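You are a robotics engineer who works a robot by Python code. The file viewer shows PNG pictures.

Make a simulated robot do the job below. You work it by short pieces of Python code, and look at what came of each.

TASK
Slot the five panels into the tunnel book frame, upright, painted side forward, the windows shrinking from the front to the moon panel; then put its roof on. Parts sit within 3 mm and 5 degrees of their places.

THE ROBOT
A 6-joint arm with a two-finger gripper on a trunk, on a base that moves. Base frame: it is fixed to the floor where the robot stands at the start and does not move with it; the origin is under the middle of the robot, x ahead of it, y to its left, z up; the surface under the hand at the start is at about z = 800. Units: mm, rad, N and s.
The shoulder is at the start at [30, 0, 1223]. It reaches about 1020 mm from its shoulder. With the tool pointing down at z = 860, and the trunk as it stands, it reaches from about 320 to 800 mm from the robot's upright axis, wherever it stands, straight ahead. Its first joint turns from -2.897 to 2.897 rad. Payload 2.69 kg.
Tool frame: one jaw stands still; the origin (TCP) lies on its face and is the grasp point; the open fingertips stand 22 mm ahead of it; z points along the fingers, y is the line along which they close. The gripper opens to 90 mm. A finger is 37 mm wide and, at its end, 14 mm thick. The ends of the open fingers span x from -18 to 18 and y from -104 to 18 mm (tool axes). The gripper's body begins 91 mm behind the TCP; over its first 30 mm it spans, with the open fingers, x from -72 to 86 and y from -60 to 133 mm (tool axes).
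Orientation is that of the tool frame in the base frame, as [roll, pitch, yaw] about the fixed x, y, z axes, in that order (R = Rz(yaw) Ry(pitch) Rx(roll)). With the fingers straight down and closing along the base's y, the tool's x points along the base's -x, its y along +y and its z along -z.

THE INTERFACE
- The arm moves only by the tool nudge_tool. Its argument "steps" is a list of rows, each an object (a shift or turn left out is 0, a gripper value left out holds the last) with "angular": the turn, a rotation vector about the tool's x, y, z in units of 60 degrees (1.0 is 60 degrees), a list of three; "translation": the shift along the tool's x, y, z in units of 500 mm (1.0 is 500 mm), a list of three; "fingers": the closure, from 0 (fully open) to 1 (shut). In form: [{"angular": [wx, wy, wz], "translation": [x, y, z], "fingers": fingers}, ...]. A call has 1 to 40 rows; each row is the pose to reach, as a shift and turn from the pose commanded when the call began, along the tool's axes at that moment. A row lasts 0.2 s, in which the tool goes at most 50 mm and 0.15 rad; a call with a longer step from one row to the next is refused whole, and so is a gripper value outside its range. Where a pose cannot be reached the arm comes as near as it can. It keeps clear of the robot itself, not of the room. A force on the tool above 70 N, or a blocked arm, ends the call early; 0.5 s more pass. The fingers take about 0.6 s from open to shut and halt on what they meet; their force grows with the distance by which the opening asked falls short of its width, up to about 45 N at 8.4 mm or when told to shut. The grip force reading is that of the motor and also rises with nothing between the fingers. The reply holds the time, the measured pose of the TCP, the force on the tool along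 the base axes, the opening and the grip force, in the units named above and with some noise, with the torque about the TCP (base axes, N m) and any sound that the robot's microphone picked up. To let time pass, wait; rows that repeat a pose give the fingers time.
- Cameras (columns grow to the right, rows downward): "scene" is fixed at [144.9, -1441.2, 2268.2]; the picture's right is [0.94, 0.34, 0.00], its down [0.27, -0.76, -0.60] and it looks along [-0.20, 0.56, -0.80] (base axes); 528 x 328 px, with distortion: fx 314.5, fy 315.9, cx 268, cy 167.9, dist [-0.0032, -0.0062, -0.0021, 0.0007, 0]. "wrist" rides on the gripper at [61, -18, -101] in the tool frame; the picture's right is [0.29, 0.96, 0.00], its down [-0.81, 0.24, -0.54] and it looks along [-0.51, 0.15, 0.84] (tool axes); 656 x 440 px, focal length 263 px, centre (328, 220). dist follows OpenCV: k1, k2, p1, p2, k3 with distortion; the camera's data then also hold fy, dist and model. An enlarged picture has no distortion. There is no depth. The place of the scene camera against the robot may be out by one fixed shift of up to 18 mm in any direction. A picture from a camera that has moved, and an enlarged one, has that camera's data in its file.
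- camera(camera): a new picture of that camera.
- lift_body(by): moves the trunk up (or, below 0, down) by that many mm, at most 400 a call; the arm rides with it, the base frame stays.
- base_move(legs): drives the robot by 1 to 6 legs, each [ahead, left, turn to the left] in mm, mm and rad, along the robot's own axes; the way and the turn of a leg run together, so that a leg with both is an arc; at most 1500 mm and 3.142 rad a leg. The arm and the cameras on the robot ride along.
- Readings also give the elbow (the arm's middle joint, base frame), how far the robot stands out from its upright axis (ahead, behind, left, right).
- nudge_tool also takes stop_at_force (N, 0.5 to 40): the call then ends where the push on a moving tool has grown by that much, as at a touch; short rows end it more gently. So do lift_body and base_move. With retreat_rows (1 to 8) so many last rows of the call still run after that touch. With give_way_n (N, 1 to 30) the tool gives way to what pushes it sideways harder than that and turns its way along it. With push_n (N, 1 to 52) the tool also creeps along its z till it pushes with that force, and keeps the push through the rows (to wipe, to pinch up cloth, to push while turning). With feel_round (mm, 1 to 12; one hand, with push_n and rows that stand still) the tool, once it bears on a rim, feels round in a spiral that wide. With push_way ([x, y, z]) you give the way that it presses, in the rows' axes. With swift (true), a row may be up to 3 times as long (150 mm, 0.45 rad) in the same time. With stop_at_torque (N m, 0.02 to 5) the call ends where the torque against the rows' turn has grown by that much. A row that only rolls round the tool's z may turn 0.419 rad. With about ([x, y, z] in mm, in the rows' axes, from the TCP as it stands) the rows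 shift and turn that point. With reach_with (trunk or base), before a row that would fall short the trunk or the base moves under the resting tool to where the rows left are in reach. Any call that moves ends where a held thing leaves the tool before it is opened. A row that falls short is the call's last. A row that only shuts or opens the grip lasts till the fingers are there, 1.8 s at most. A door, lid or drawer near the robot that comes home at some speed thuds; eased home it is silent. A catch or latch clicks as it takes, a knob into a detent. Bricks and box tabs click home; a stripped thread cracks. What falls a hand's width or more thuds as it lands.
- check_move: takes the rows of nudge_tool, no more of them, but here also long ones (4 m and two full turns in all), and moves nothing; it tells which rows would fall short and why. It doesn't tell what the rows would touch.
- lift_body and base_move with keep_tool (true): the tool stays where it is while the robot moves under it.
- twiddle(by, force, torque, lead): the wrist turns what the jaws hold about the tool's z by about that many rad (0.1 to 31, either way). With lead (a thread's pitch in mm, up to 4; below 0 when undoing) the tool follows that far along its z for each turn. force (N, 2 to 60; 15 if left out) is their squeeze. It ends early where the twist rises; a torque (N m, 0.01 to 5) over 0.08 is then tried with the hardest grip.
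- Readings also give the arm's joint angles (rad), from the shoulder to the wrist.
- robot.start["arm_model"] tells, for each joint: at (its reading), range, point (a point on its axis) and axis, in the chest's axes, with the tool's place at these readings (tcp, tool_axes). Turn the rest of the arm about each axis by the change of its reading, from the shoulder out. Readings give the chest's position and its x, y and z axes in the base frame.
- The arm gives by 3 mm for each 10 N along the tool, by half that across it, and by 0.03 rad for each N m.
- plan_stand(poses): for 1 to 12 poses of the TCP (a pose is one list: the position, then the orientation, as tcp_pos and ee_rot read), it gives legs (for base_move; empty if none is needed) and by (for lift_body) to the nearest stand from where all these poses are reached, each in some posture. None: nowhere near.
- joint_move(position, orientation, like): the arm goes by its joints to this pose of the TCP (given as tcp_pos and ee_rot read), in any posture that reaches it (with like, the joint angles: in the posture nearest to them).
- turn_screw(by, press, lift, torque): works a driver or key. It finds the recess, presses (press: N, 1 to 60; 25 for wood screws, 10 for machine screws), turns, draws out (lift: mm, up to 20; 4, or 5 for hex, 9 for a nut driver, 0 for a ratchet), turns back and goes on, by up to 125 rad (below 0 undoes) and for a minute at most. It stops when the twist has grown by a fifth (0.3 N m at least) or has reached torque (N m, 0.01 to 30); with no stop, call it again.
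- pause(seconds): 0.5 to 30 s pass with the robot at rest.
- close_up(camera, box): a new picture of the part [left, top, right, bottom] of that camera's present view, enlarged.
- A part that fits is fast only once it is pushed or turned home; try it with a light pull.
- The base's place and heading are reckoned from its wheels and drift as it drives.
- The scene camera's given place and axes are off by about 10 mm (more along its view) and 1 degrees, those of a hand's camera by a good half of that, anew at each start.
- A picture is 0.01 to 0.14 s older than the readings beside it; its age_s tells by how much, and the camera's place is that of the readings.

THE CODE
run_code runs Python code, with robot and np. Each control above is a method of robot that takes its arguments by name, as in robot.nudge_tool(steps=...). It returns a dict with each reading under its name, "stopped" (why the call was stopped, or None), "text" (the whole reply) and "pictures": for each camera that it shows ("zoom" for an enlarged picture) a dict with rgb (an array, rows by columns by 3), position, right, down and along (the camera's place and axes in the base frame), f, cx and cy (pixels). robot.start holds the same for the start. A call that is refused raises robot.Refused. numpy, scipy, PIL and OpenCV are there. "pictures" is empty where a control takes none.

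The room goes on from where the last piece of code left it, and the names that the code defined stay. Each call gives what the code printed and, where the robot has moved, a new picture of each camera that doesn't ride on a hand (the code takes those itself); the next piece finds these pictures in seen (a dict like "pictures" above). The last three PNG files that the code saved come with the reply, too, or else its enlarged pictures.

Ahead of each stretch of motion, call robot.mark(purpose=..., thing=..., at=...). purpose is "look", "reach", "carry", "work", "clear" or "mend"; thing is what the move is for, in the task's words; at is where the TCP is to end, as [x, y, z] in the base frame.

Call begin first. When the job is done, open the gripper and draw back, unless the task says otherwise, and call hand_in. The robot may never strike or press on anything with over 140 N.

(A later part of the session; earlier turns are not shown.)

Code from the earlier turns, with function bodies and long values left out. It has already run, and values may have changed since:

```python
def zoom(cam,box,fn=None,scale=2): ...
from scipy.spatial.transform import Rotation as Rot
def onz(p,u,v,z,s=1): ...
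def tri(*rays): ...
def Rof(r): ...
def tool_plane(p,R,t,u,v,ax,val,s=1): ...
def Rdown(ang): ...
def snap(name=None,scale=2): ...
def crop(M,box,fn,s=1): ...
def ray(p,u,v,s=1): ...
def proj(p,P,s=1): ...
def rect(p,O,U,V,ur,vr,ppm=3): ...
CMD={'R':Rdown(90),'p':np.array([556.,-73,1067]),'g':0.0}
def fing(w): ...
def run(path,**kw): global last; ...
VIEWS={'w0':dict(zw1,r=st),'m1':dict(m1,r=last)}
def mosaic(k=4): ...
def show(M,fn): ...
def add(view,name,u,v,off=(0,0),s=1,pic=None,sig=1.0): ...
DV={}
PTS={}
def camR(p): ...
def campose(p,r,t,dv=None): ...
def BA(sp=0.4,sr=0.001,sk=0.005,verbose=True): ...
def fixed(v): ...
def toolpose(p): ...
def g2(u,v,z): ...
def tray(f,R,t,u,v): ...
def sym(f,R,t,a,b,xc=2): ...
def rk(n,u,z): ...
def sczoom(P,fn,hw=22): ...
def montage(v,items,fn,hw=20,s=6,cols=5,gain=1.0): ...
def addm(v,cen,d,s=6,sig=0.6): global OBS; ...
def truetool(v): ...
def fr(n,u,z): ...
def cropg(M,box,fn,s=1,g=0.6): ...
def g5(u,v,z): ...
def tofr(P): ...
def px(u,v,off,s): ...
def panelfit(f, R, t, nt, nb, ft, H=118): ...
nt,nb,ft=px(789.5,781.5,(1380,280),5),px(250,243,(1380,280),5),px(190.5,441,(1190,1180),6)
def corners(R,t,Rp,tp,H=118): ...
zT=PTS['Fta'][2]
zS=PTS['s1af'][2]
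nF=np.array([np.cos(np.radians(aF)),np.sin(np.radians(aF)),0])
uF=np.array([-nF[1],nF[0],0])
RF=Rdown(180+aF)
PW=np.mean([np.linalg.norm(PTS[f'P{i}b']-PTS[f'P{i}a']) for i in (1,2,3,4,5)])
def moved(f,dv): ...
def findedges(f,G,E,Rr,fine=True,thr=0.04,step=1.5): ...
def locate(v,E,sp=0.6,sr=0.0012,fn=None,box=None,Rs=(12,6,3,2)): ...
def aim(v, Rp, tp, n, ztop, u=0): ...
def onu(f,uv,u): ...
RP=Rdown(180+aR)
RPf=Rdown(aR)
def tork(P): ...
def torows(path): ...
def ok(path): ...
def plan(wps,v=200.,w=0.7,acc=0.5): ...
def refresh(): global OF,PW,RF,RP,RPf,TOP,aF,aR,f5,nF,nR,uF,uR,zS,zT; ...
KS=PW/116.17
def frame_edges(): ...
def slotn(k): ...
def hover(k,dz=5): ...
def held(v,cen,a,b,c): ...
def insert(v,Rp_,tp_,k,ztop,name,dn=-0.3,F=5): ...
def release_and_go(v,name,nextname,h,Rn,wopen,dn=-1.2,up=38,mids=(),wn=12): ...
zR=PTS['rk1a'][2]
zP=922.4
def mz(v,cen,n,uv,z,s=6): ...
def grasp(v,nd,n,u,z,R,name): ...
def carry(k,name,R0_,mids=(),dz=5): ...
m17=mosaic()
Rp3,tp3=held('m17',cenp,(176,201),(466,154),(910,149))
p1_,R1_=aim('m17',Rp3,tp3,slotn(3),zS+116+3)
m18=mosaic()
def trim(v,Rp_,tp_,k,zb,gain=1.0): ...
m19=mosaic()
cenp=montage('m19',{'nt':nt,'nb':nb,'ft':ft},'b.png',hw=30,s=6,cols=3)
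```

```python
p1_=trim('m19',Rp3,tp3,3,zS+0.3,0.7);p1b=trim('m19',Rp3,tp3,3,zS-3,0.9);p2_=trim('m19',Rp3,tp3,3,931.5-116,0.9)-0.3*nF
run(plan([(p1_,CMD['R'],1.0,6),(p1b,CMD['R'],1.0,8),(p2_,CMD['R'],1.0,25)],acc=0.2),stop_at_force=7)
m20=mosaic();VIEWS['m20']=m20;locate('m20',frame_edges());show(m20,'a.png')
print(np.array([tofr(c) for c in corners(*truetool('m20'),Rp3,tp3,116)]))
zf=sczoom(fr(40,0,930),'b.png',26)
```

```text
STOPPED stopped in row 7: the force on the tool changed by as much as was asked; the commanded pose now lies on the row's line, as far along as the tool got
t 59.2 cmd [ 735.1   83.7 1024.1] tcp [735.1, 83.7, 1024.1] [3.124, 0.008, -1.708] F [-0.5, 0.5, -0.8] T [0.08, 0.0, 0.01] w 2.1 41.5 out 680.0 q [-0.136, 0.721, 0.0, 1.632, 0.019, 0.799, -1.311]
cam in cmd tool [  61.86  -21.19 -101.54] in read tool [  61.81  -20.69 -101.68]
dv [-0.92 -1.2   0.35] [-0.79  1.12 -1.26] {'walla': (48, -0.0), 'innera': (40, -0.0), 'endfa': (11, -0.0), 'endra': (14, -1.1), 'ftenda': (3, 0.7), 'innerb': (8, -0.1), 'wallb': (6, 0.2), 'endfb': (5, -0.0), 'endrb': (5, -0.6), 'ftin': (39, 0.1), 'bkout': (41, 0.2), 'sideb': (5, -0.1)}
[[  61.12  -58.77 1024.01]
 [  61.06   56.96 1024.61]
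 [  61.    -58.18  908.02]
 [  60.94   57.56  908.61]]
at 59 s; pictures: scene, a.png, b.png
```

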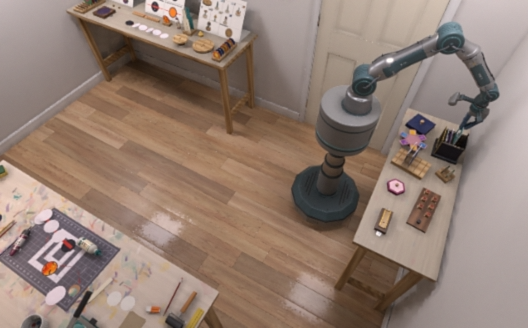

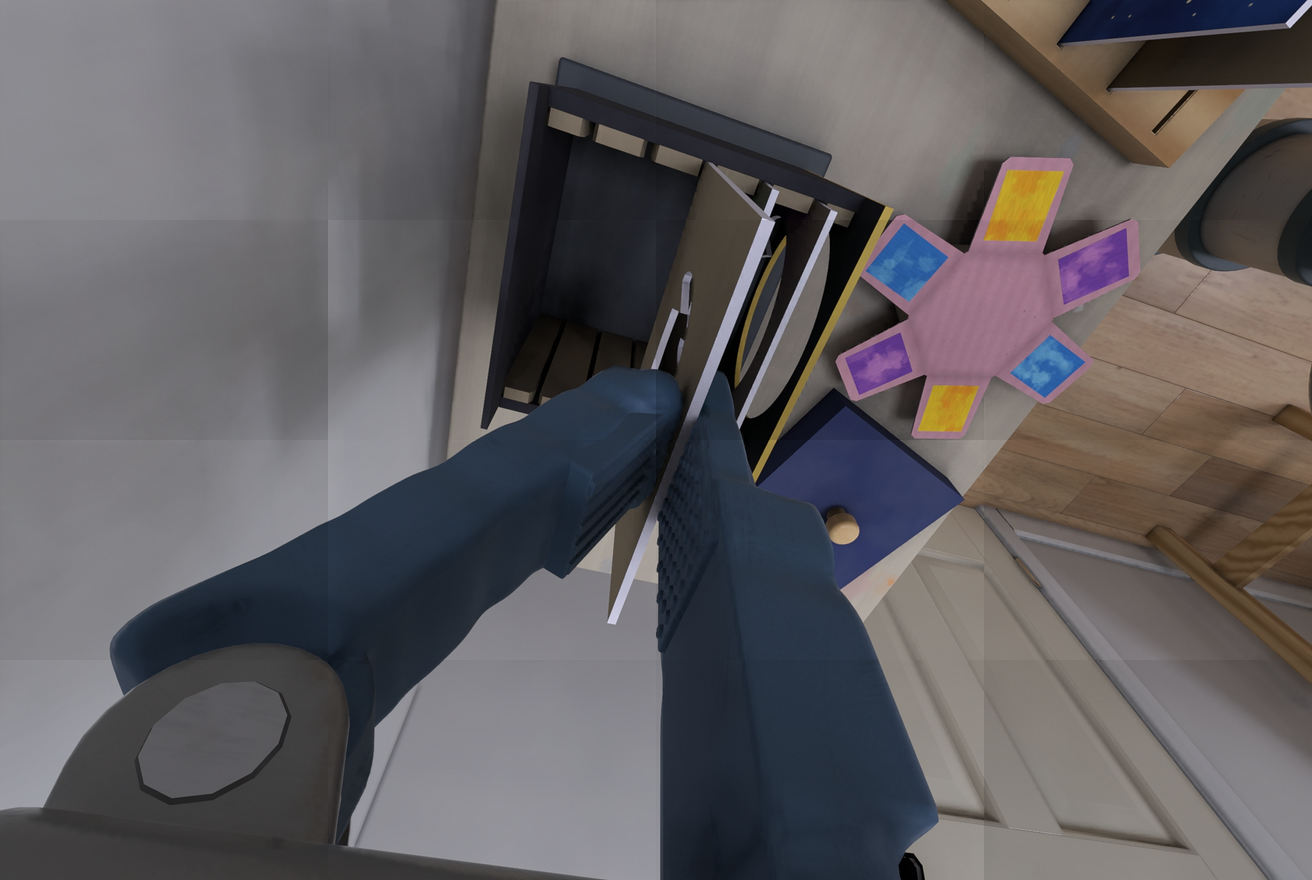

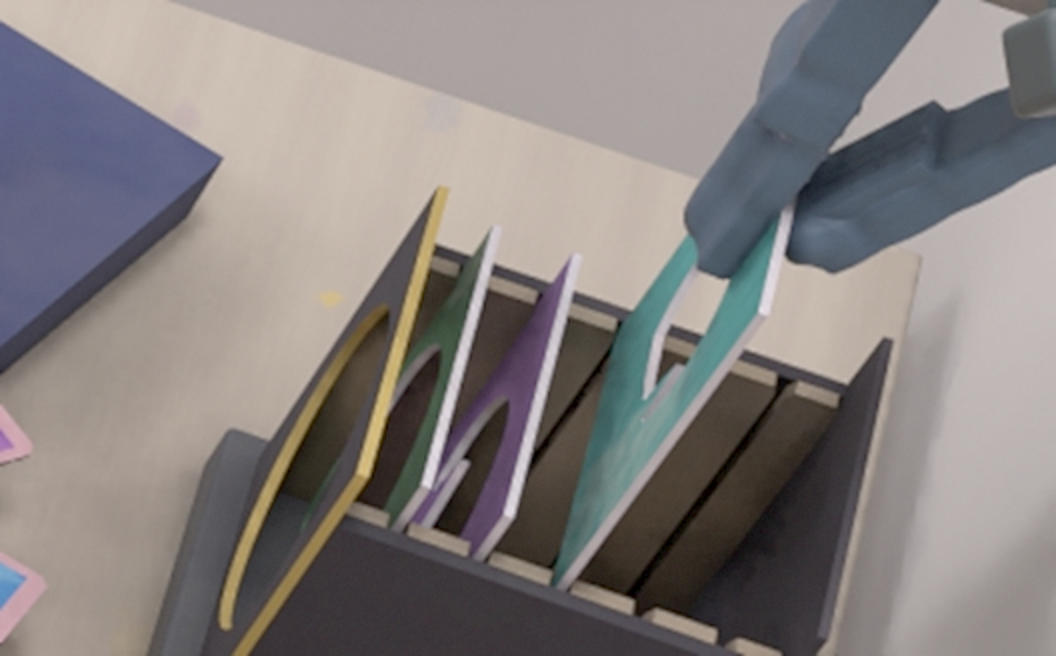

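```python
p1_,R1_=aim('m20',Rp3,tp3,slotn(3)-0.1,1019);p2_,_=aim('m20',Rp3,tp3,slotn(3)-0.3,931)
print(p1_-CMD['p'],np.degrees(Rot.from_matrix(CMD['R'].T@R1_).as_rotvec()))
run(plan([(p1_,R1_,1.0,12),(p2_,R1_,1.0,25)],acc=0.2),stop_at_force=8)
m21=mosaic();VIEWS['m21']=m21;locate('m21',frame_edges());show(m21,'a.png')
print(np.array([tofr(c) for c in corners(*truetool('m21'),Rp3,tp3,116)]))
zf=sczoom(fr(40,0,930),'b.png',26)
```

```text
[-0.29  0.96 -5.31] [0.06 0.3  0.03]
t 63.8 cmd [734.62  84.69 930.79] tcp [735.9, 84.4, 930.2] [3.126, 0.003, -1.707] F [0.0, -0.1, -0.6] T [-0.02, -0.02, -0.03] w 2.1 41.2 out 680.0 q [-0.141, 0.881, 0.0, 1.628, 0.014, 0.644, -1.306]
cam in cmd tool [  62.26  -20.48 -102.  ] in read tool [  62.12  -18.67 -102.69]
dv [ 0.14 -0.69 -0.16] [ 0.35 -0.38 -0.97] {'walla': (48, -0.3), 'innera': (37, -0.4), 'endfa': (9, 0.3), 'endra': (3, -1.6), 'wallb': (11, 0.0), 'innerb': (11, -0.0), 'endrb': (5, -1.2), 'ftin': (29, -0.0), 'bkout': (28, 0.1), 'sideb': (11, 0.1)}
[[ 60.71 -57.48 930.98]
 [ 60.57  58.26 931.17]
 [ 60.66 -57.28 814.98]
 [ 60.53  58.45 815.17]]
at 64 s; pictures: scene, a.png, b.png
```

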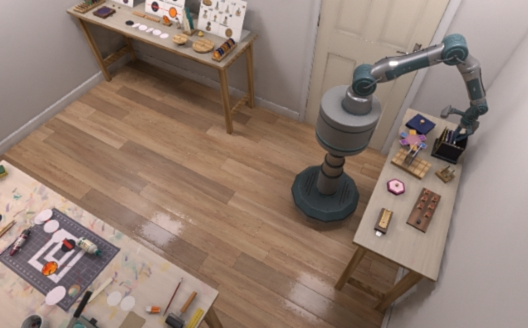

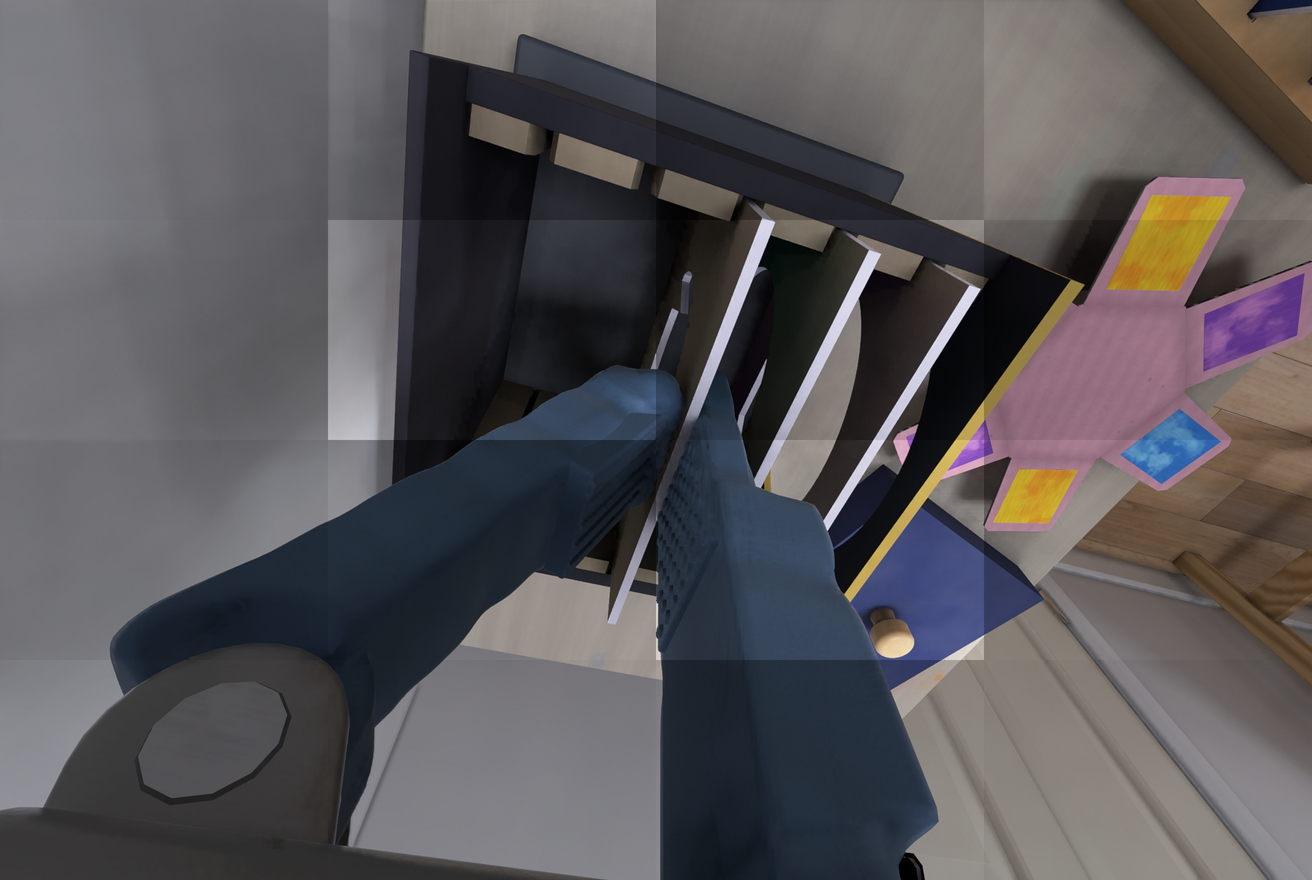

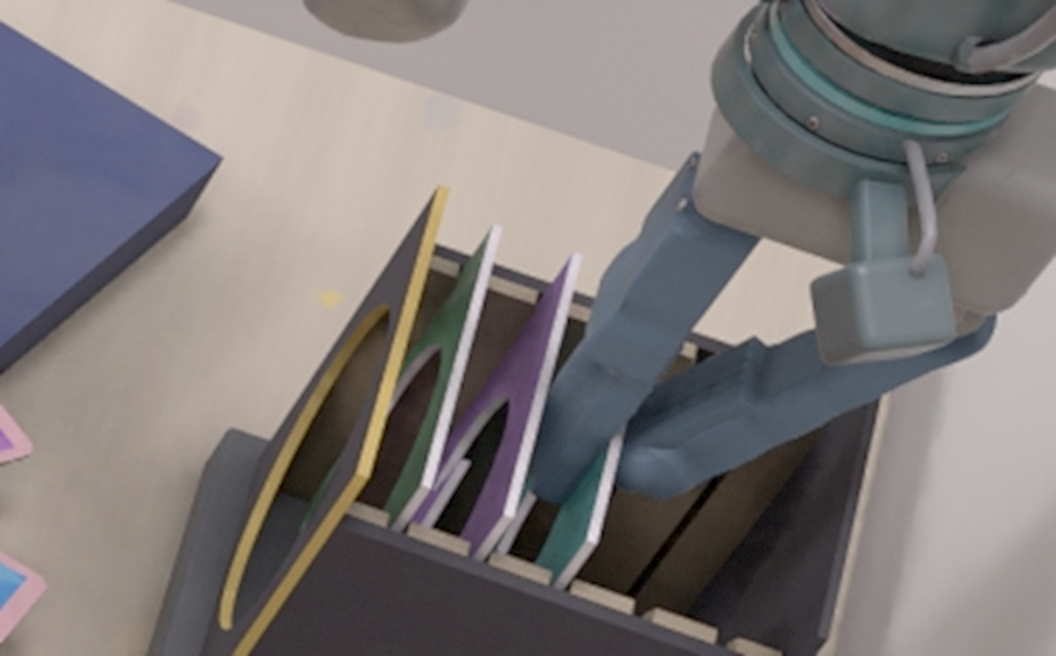

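```python
CMD['p']=truetool('m21')[1].copy()
release_and_go('m21','teal panel (third window)','pink panel (smallest window)',rk(507.5,99.6,955),RP,9,wn=9)
m22=mosaic();VIEWS['m22']=m22;DV['m22']=np.zeros(6);show(m22,'a.png')
cen22=montage('m22',{'P2a':rk(511.35,42,zP),'P2b':rk(511.35,157.4,zP),'slot2':rk(510.6,40.9,zR),'slot3':rk(546.5,40.9,zR),'P3a':rk(542.3,41.8,zP)},'b.png')
zf=sczoom(CMD['p']+[10,0,-10],'c.png')
```

```text
t 64.6 cmd [735.48  82.72 931.74] tcp [735.4, 83.7, 931.0] [3.126, 0.003, -1.707] F [-0.8, 0.1, 0.4] T [-0.01, -0.03, 0.02] w 7.6 0.2 out 680.0 q [-0.141, 0.878, 0.0, 1.632, 0.014, 0.644, -1.304]
14 every row is in reach
t 68.5 cmd [510.69 -81.7  955.  ] tcp [510.6, -77.1, 953.2] [3.138, 0.004, -1.925] F [0.4, 0.4, 0.0] T [-0.02, 0.02, 0.01] w 7.6 0.1 out 455.0 q [0.215, 0.545, 0.0, 2.372, 0.009, 0.225, -1.44]
cam in cmd tool [  58.34  -17.53 -100.7 ] in read tool [  62.18  -18.94 -102.82]
at 68 s; pictures: scene, a.png, b.png, c.png
```

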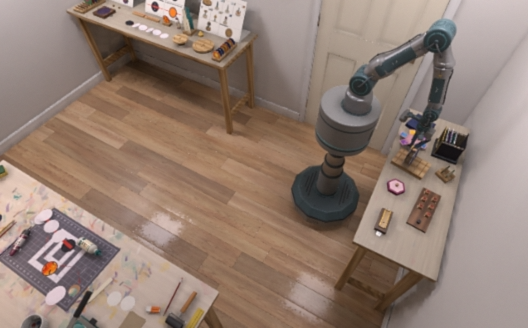

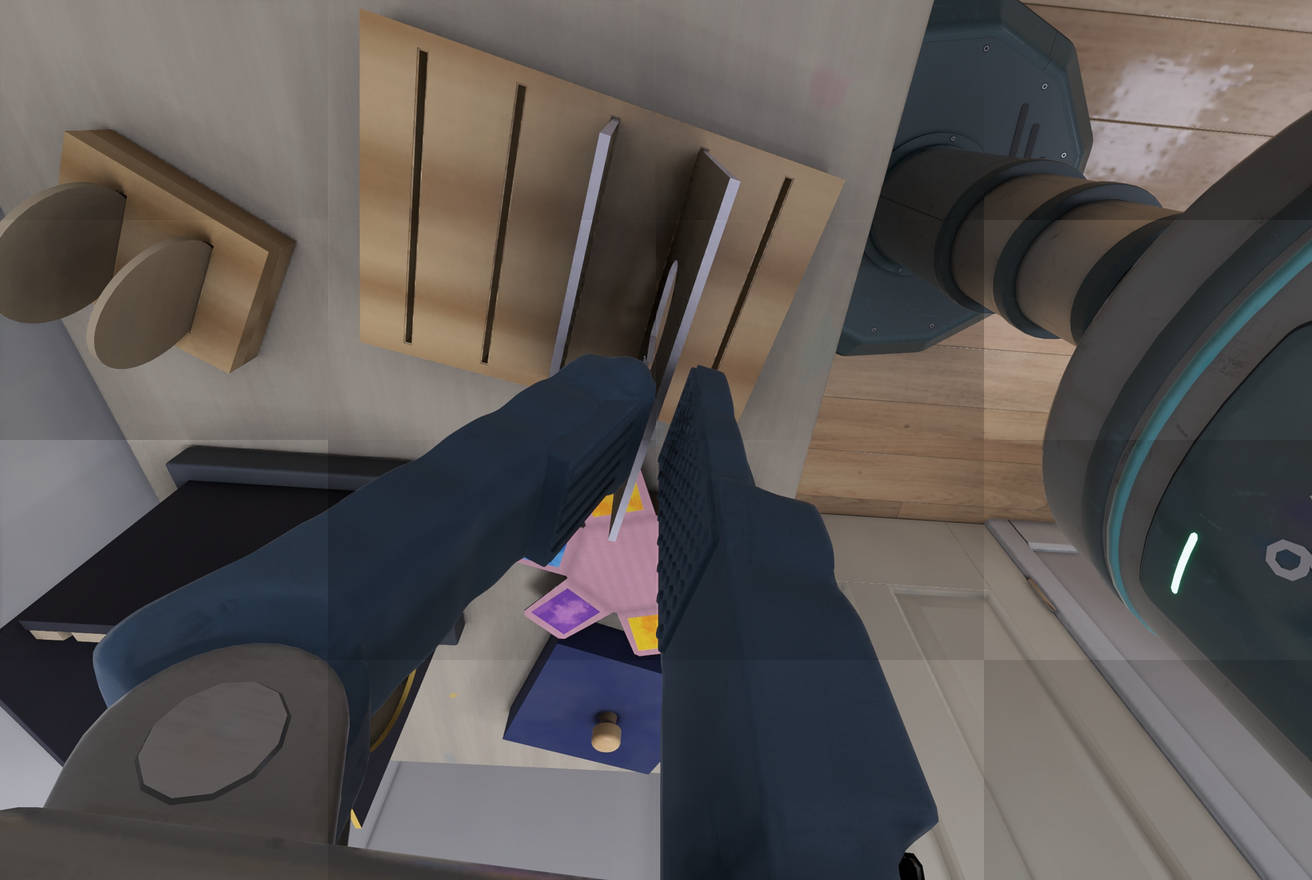

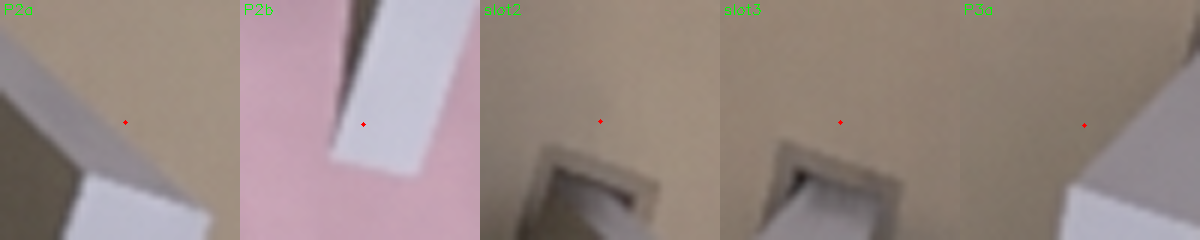

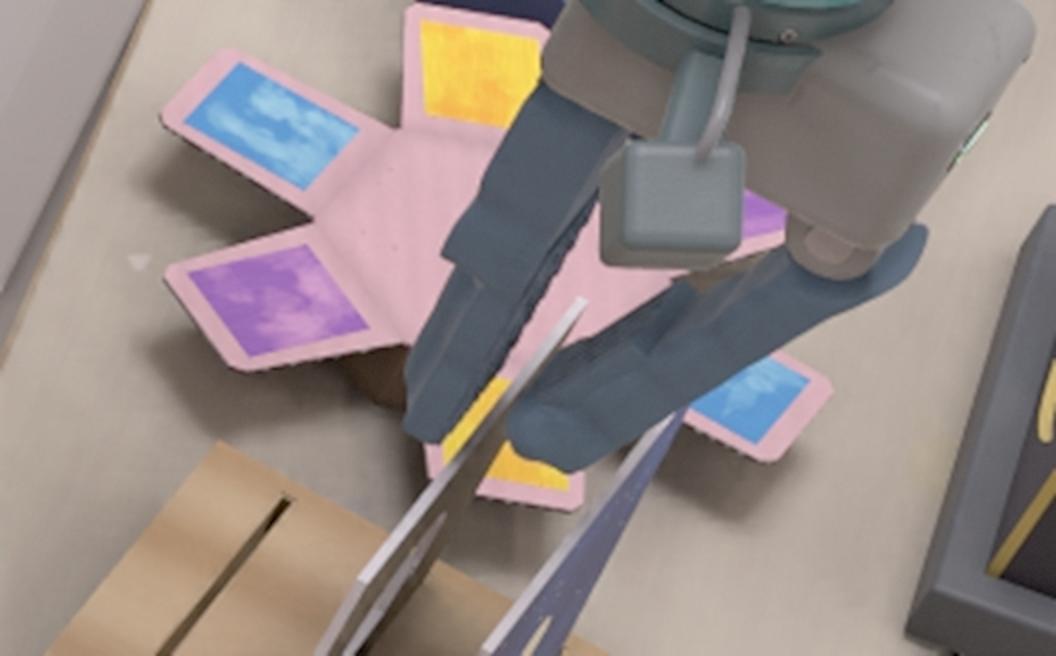

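```python
Q={n:tork(mz('m22',cen22,n,uv,z)) for n,uv,z in [('P2a',(149,192),zP),('P2b',(372,169),zP),('slot2',(602,163),zR),('slot3',(843,160),zR),('P3a',(1143,205),zP)]};print(Q)
R,t=truetool('m22');print('tool',tork(t),np.degrees(Rot.from_matrix(RP.T@R).as_rotvec()))
ntop=(Q['P2a'][0]+Q['P2b'][0])/2;u=Q['P2a'][1]+PW/2;ns=Q['slot2'][0]
assert abs(ntop-511)<2 and abs(ns-510.3)<1.5
grasp('m22',ntop-3.8,ns-0.5,u,922.0,RP,'pink panel (smallest window)')
m23=mosaic();VIEWS['m23']=m23;print(tork(toolpose(m23)[1]));cenp=montage('m23',{'nt':nt,'nb':nb,'ft':ft},'b.png',hw=30,s=6,cols=3)
zf=sczoom(CMD['p']+[10,0,-10],'c.png')
```

```text
{'P2a': array([510.48,  42.98, 922.4 ]), 'P2b': array([510.69, 158.99, 922.4 ]), 'slot2': array([510.14,  42.03, 820.11]), 'slot3': array([546.14,  41.86, 820.11]), 'P3a': array([540.98,  42.71, 922.4 ])}
tool [507.04 102.42 954.79] [-0.09 -0.06  0.17]
t 70.5 cmd [513.13 -81.27 922.  ] tcp [510.9, -82.7, 921.9] [3.138, 0.004, -1.925] F [0.0, -0.4, -0.4] T [-0.03, 0.02, -0.05] w 7.6 0.1 out 455.0 q [0.223, 0.634, 0.0, 2.358, 0.014, 0.15, -1.454]
t 71.1 cmd [513.13 -81.27 922.  ] tcp [511.4, -83.0, 921.7] [3.136, 0.002, -1.924] F [0.2, -0.1, -0.5] T [0.01, 0.07, 0.05] w 2.4 41.0 out 456.0 q [0.223, 0.635, 0.0, 2.354, 0.017, 0.155, -1.457]
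cam in cmd tool [  62.64  -17.79 -101.4 ] in read tool [  60.2   -18.29 -101.92]
[509.02  99.29 922.53]
at 71 s; pictures: scene, b.png, c.png
```

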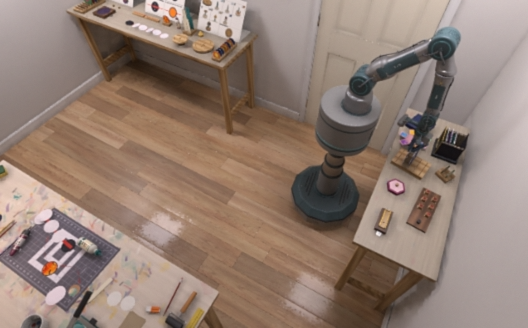

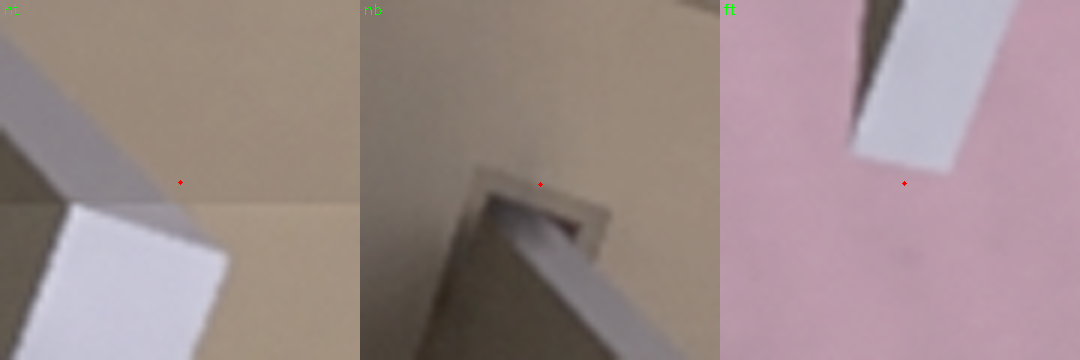

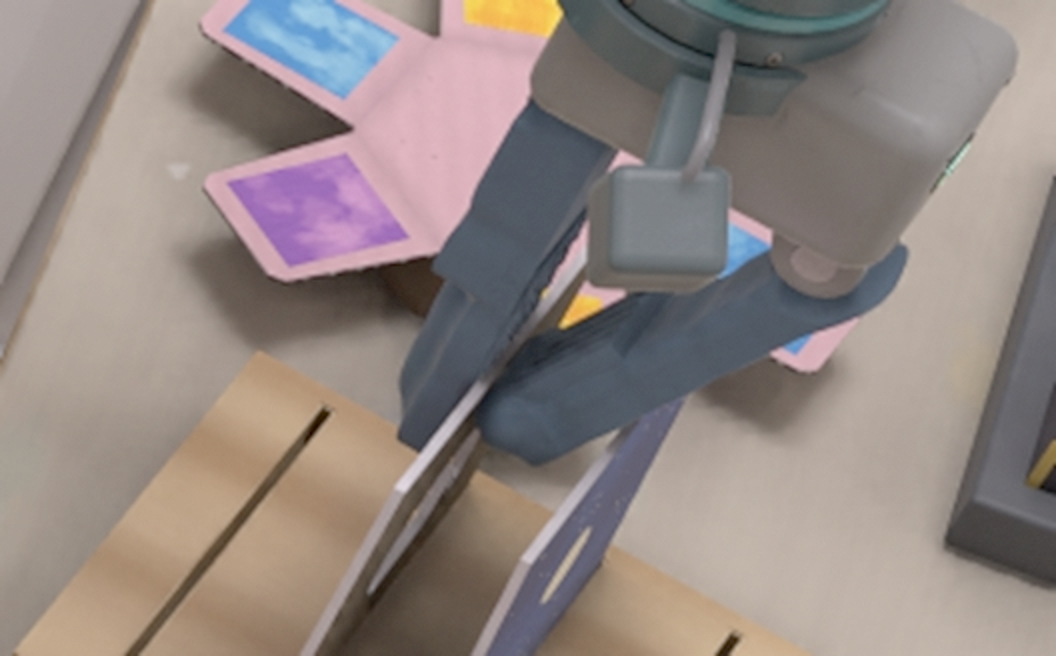

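```python
RINS=m21['cmd'][1];tpe=np.array([-1.4,-0.45,0.0])
def hover(k,dz=5): return fr(slotn(k),0,zS+116+dz)-RF@tpe,RINS
CMD['p']=toolpose(m23)[1].copy()
carry(4,'pink panel (smallest window)',RP,dz=4.5)
m24=mosaic();VIEWS['m24']=m24;locate('m24',frame_edges(),fn='a.png')
cenp=montage('m24',{'nt':nt,'nb':nb,'ft':ft},'b.png',hw=30,s=6,cols=3)
```

```text
18 every row is in reach
t 75.8 cmd [ 758.34   78.6  1032.86] tcp [758.1, 78.3, 1032.4] [3.132, 0.0, -1.708] F [-0.6, -0.4, 0.4] T [0.02, 0.01, 0.0] w 2.4 41.4 out 702.0 q [-0.127, 0.75, 0.0, 1.548, 0.005, 0.85, -1.311]
cam in cmd tool [  61.06  -19.79 -101.12] in read tool [  60.98  -20.17 -101.4 ]
dv [-1.1  -0.73 -2.56] [-1.23  0.01 -0.02] {'walla': (47, -0.2), 'innera': (33, -0.2), 'endfa': (2, -0.9), 'endra': (6, 1.2), 'ftenda': (3, 0.4), 'wallb': (1, 1.2), 'endrb': (8, -0.5), 'ftin': (41, -0.1), 'bkout': (28, -0.4)}
at 76 s; pictures: scene, a.png, b.png
```

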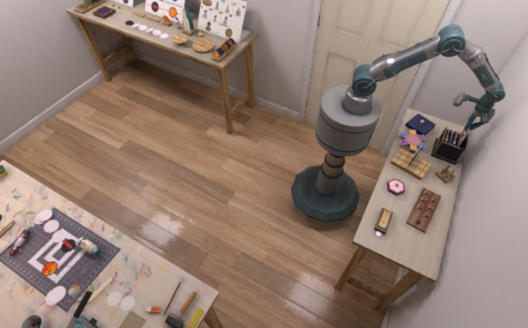

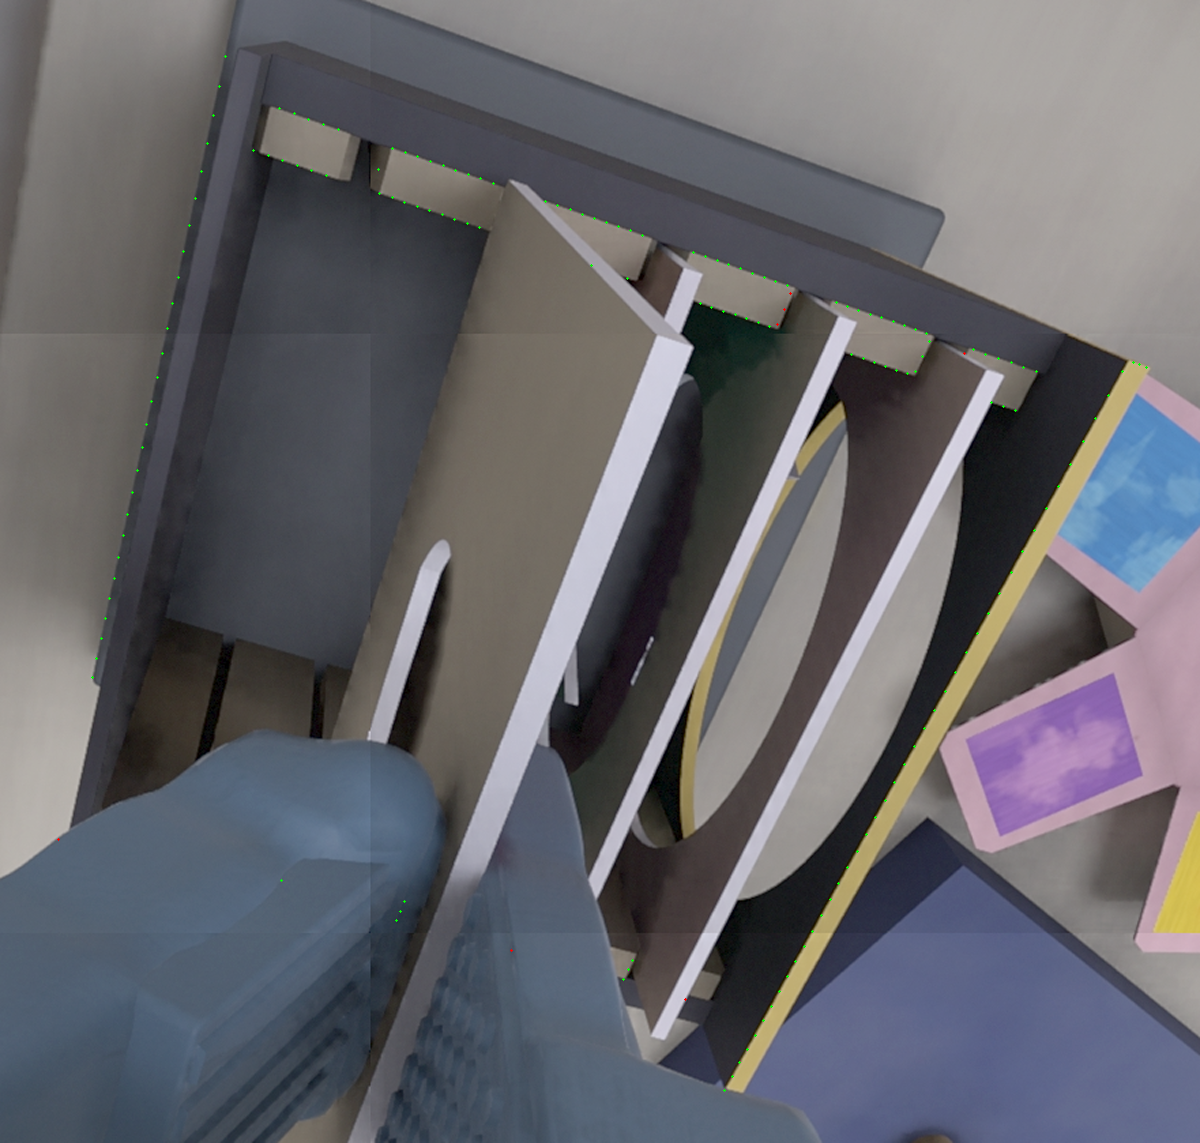

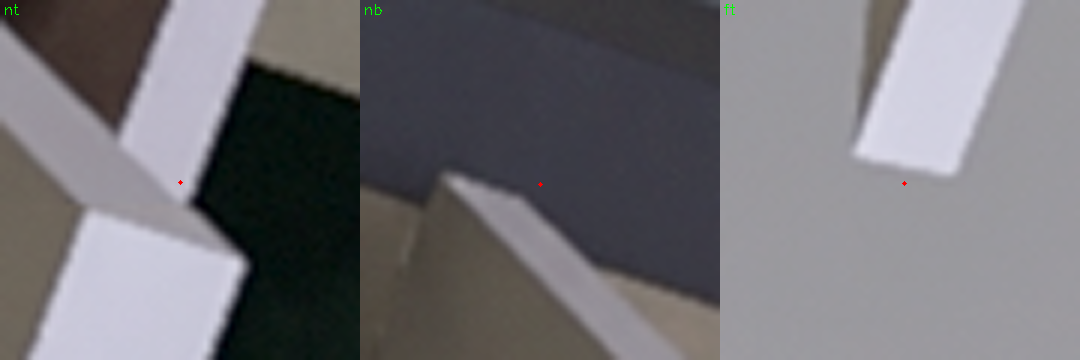

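```python
def frame_edges2():
    E=[e for e in frame_edges() if e[0] not in('bkout','sideb') and not e[0].startswith('endr') and not e[0]=='endfb']
    E=[e for e in E if not(e[0] in('wallb','innerb') and tofr(e[1])[0]>30)]
    F=lambda n,u,z:fr(n*KS,u*KS,z)
    for k in range(5): E.append(('endra',F(20.05+22*k,-53.5,zS),F(20.05+22*k,-57.8,zS),nF,1))
    E.append(('ftout',F(-1.75,-63,zT),F(-1.75,63,zT),nF,0))
    a,b,c=PTS['rfA'],PTS['rfD'],PTS['rfC']
    E.append(('roof1',b+(c-b)*.03,b+(c-b)*.97,(a-b)/np.linalg.norm(a-b),0))
    a2=PTS['rfB'];E.append(('roof2',c+(a2-c)*.03,c+(a2-c)*.7,(c-b)/np.linalg.norm(c-b),0))
    return E
print(DV['m19'][:3]);locate('m19',frame_edges2(),Rs=(12,6,3.5,3,2))
locate('m24',frame_edges2(),fn='a.png',Rs=(12,6,3.5,3,2),box=[1100,200,1900,600])
Rp4,tp4=held('m24',cenp,(171,233),(480,183),(904,166));print(slotn(4))
p1_,R1_=aim('m24',Rp4,tp4,slotn(4),zS+116+2);print(p1_-CMD['p'],np.degrees(Rot.from_matrix(CMD['R'].T@R1_).as_rotvec()))
```

```text
[ 0.43 -1.45  0.42]
dv [ 0.66 -1.43  0.2 ] [-0.67  0.82 -0.1 ] {'walla': (48, -0.0), 'innera': (39, -0.0), 'endfa': (12, -0.2), 'ftenda': (3, 0.9), 'ftin': (39, -0.2), 'endra': (15, 0.2), 'ftout': (28, -0.6), 'roof1': (41, -0.1), 'roof2': (30, 0.2)}
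dv [ 0.01 -0.87 -0.55] [-1.71  0.21  0.85] {'walla': (48, 0.0), 'innera': (34, -0.0), 'endfa': (8, 0.1), 'ftenda': (3, 1.2), 'wallb': (4, -0.2), 'innerb': (6, 0.3), 'ftin': (41, -0.3), 'endra': (13, 0.1), 'ftout': (39, -0.3), 'roof1': (41, -0.2), 'roof2': (29, 0.0)}
panel in tool [-1.34 -0.38  0.59] [ 0.64 -0.01  0.1 ] res [-0.02 -0.    0.02 -0.    0.01  0.01  0.55 -0.02  0.18]
[[  84.62  -59.37 1031.65]
 [  84.33   56.36 1031.36]
 [  84.57  -59.67  915.65]
 [  84.29   56.07  915.36]]
82.69133618933203
[-1.56  1.74 -1.14] [ 0.02 -0.15  0.14]
at 76 s; pictures: a.png
```

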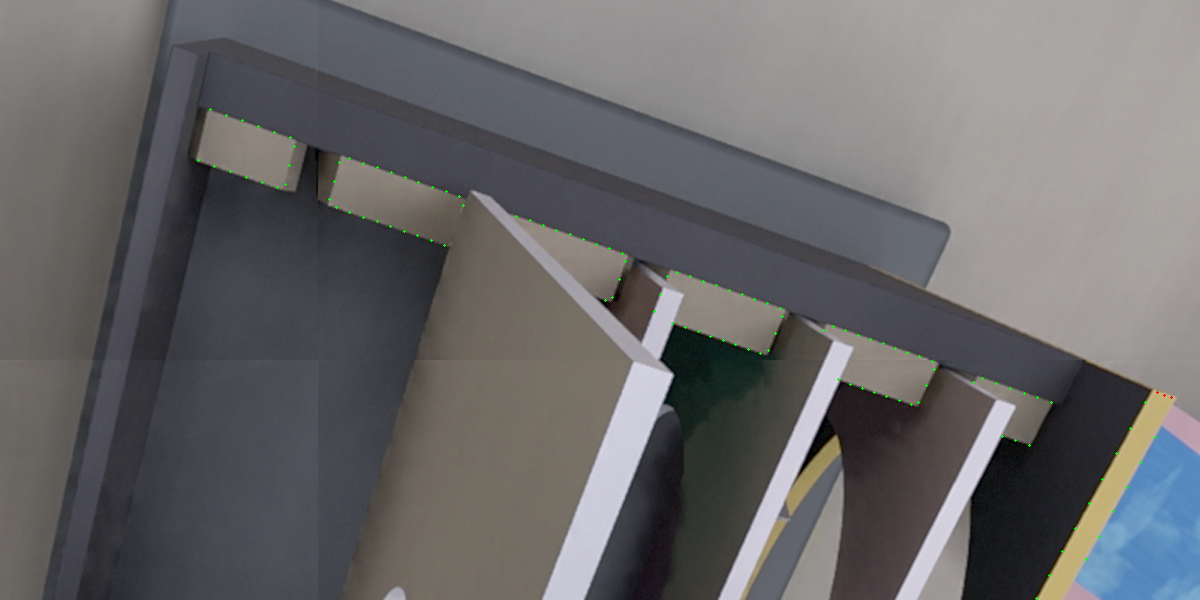

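```python
run(plan([(trim('m24',Rp4,tp4,4,zS+2,0.9),CMD['R'],1.0,12)],acc=0.2))
m25=mosaic();VIEWS['m25']=m25;locate('m25',frame_edges2(),Rs=(12,6,3.5,3,2))
print(np.array([tofr(c) for c in corners(*truetool('m25'),Rp4,tp4,116)]))
cenp=montage('m25',{'nt':nt,'nb':nb,'ft':ft},'b.png',hw=30,s=6,cols=3)
```

```text
t 76.7 cmd [ 756.85   80.45 1031.72] tcp [756.6, 80.7, 1030.8] [3.132, 0.0, -1.706] F [-0.1, -0.2, -0.2] T [0.02, -0.01, 0.0] w 2.4 41.1 out 700.0 q [-0.133, 0.747, 0.0, 1.557, 0.003, 0.843, -1.306]
cam in cmd tool [  61.03  -18.87 -101.55] in read tool [  61.54  -19.2  -102.29]
dv [-0.63 -0.61 -0.64] [-1.04  0.82 -0.43] {'walla': (48, -0.0), 'innera': (36, -0.1), 'endfa': (9, 0.2), 'ftenda': (3, 1.4), 'wallb': (3, -0.2), 'innerb': (6, 0.2), 'ftendb': (3, 0.6), 'ftin': (41, -0.3), 'endra': (15, 0.1), 'ftout': (40, -0.3), 'roof1': (41, -0.1), 'roof2': (30, 0.0)}
[[  81.35  -57.6  1030.84]
 [  81.     58.14 1030.51]
 [  81.38  -57.93  914.84]
 [  81.02   57.81  914.51]]
at 77 s; pictures: scene, b.png
```

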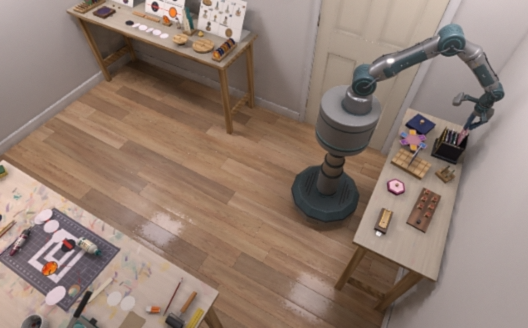

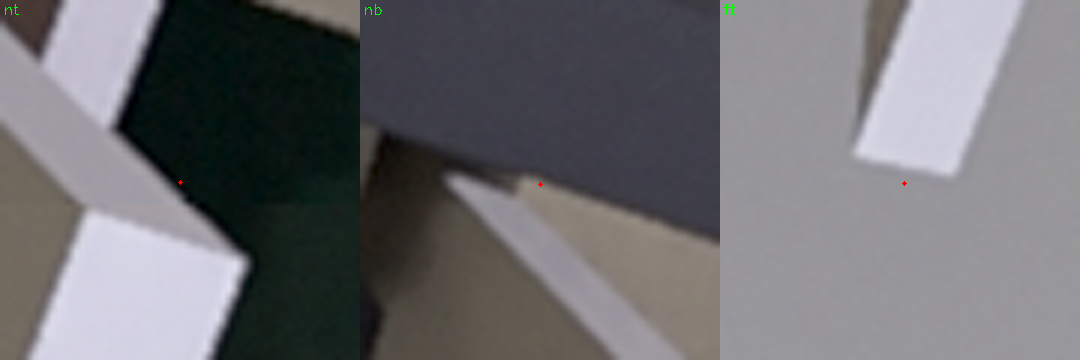

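```python
p=CMD['p'].copy();Rn=Rot.from_euler('z',-0.15,degrees=True).as_matrix()@CMD['R']
zb=914.7
run(plan([(p+0.8*nF+[0,0,zS+0.3-zb],Rn,1.0,7),(p+1.0*nF+[0,0,zS-7-zb],Rn,1.0,12),(p+0.9*nF+[0,0,931.3-116-zb],Rn,1.0,25)],acc=0.2),stop_at_force=8)
m26=mosaic();VIEWS['m26']=m26;locate('m26',frame_edges2(),Rs=(12,6,3.5,3,2));show(m26,'a.png')
print(np.array([tofr(c) for c in corners(*truetool('m26'),Rp4,tp4,116)]))
zf=sczoom(fr(70,0,930),'b.png',26)
```

```text
t 81.9 cmd [757.74  80.32 932.32] tcp [758.0, 81.9, 930.5] [3.132, 0.002, -1.708] F [-0.6, -0.3, -0.5] T [0.04, 0.04, -0.01] w 2.4 41.6 out 702.0 q [-0.133, 0.916, 0.0, 1.548, 0.007, 0.684, -1.307]
cam in cmd tool [  61.29  -19.5  -100.96] in read tool [  62.99  -19.45 -102.72]
dv [-0.51 -0.18 -0.34] [ 0.17  0.38 -0.1 ] {'walla': (48, -0.1), 'innera': (30, -0.3), 'endfa': (6, -0.5), 'ftin': (36, -0.1), 'endra': (15, -0.1), 'ftout': (25, -1.1), 'roof1': (33, -0.1), 'roof2': (30, 0.0)}
[[ 82.73 -57.31 931.16]
 [ 82.41  58.43 931.02]
 [ 82.71 -57.45 815.16]
 [ 82.39  58.29 815.02]]
at 82 s; pictures: scene, a.png, b.png
```

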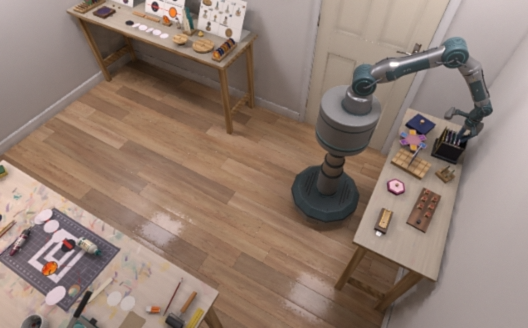

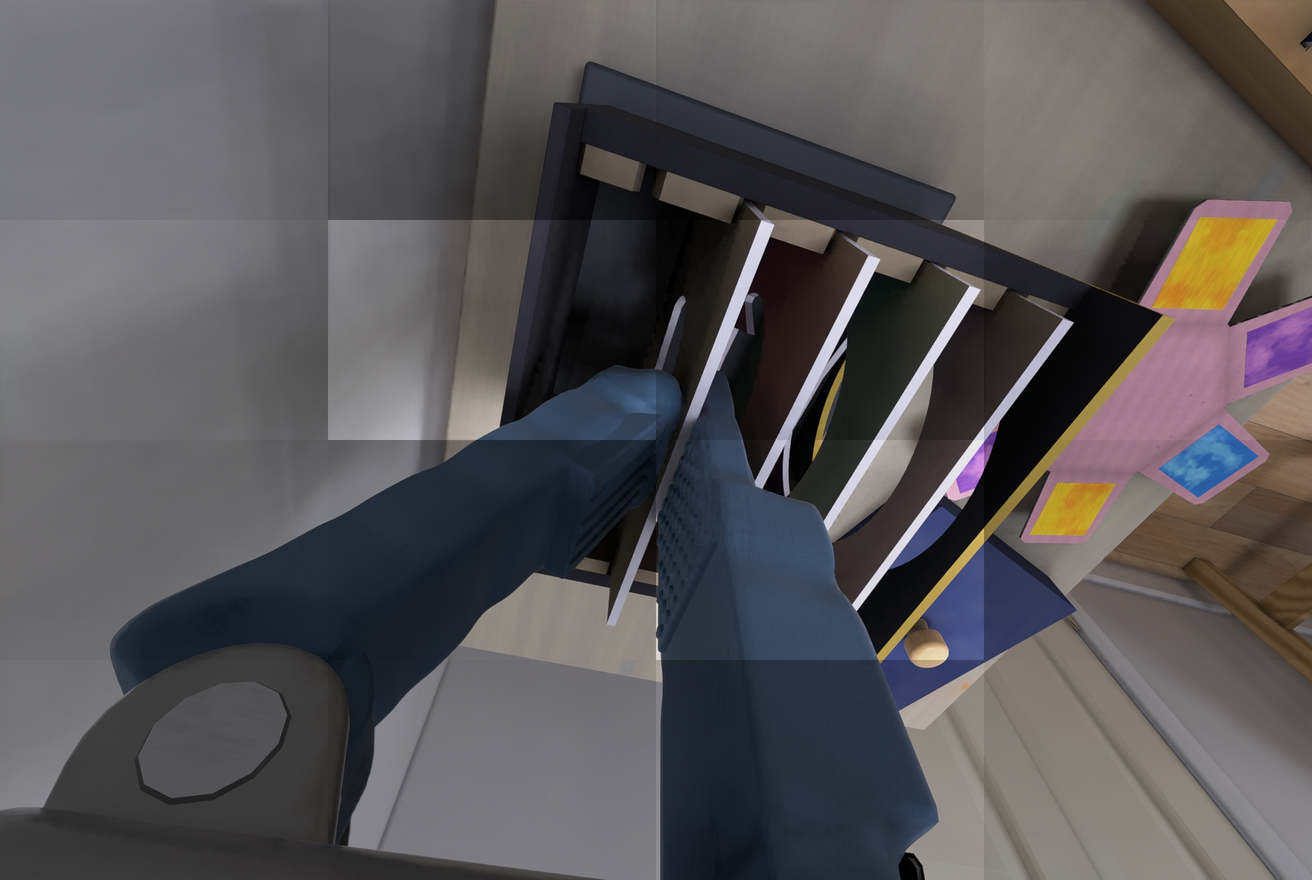

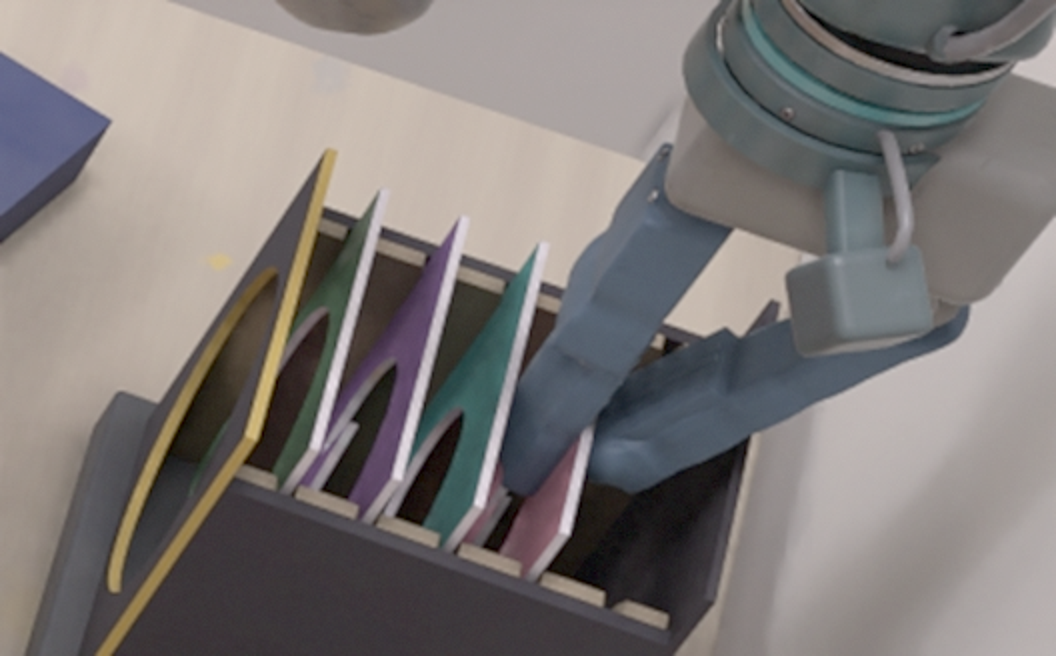

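```python
rs=[]
for v,uv in [('m26',(452,647)),('m2',(465,725)),('m1',(1020,590)),('m22',(398,763))]:
    o,d=ray(fixed(v),uv[0]*2,uv[1]*2);o[2]=0;d[2]=0;rs.append((o,d/np.linalg.norm(d)))
rs.append((np.zeros(3),np.array([1.,0,0])))
A=np.array([[-d[1],d[0]] for o,d in rs[:4]]);b=np.array([-d[1]*o[0]+d[0]*o[1] for o,d in rs[:4]]);X=np.linalg.lstsq(A,b,rcond=None)[0];print('room corner',X,A@X-b,tofr(np.r_[X,0]))
print('table edge',[tofr(onz(fixed('m26'),u*2,v*2,795)) for u,v in[(495,10),(447,460)]])
CMD['p']=truetool('m26')[1].copy()
release_and_go('m26','pink panel (smallest window)','moon panel',rk(546.8,99.7,956),RPf,8.5,mids=[(0.5,Rdown(80))],wn=14)
m27=mosaic();VIEWS['m27']=m27;DV['m27']=np.zeros(6);show(m27,'a.png')
cen27=montage('m27',{'P3b':rk(541.6,157.5,zP),'P3a':rk(541.6,42,zP),'slot3':rk(546.3,158.6,zR),'slot2':rk(510.4,158.6,zR),'slot4':rk(582.3,158.6,zR)},'b.png',hw=30,s=4)
```

```text
room corner [943.95 644.84] [ 0.39 -1.42 -0.69  1.73] [186.62 585.28   0.  ]
table edge [array([169.39, -79.67, 795.  ]), array([168.17, 120.49, 795.  ])]
t 82.6 cmd [757.2   79.38 931.69] tcp [757.0, 82.2, 930.0] [3.13, 0.0, -1.708] F [-0.6, 0.4, -0.7] T [0.02, 0.03, 0.01] w 8.1 0.0 out 701.0 q [-0.134, 0.913, 0.0, 1.552, 0.005, 0.684, -1.306]
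30 every row is in reach
t 89.5 cmd [547.61 -95.17 956.  ] tcp [545.7, -96.0, 956.2] [3.141, -0.001, 1.223] F [-0.4, 0.0, 0.0] T [0.02, 0.0, 0.02] w 13.8 0.0 out 554.0 q [0.234, 0.576, 0.0, 2.264, 0.005, 0.3, 1.681]
cam in cmd tool [  59.85  -19.99 -102.5 ] in read tool [  61.47  -18.15 -102.25]
at 90 s; pictures: scene, a.png, b.png
```

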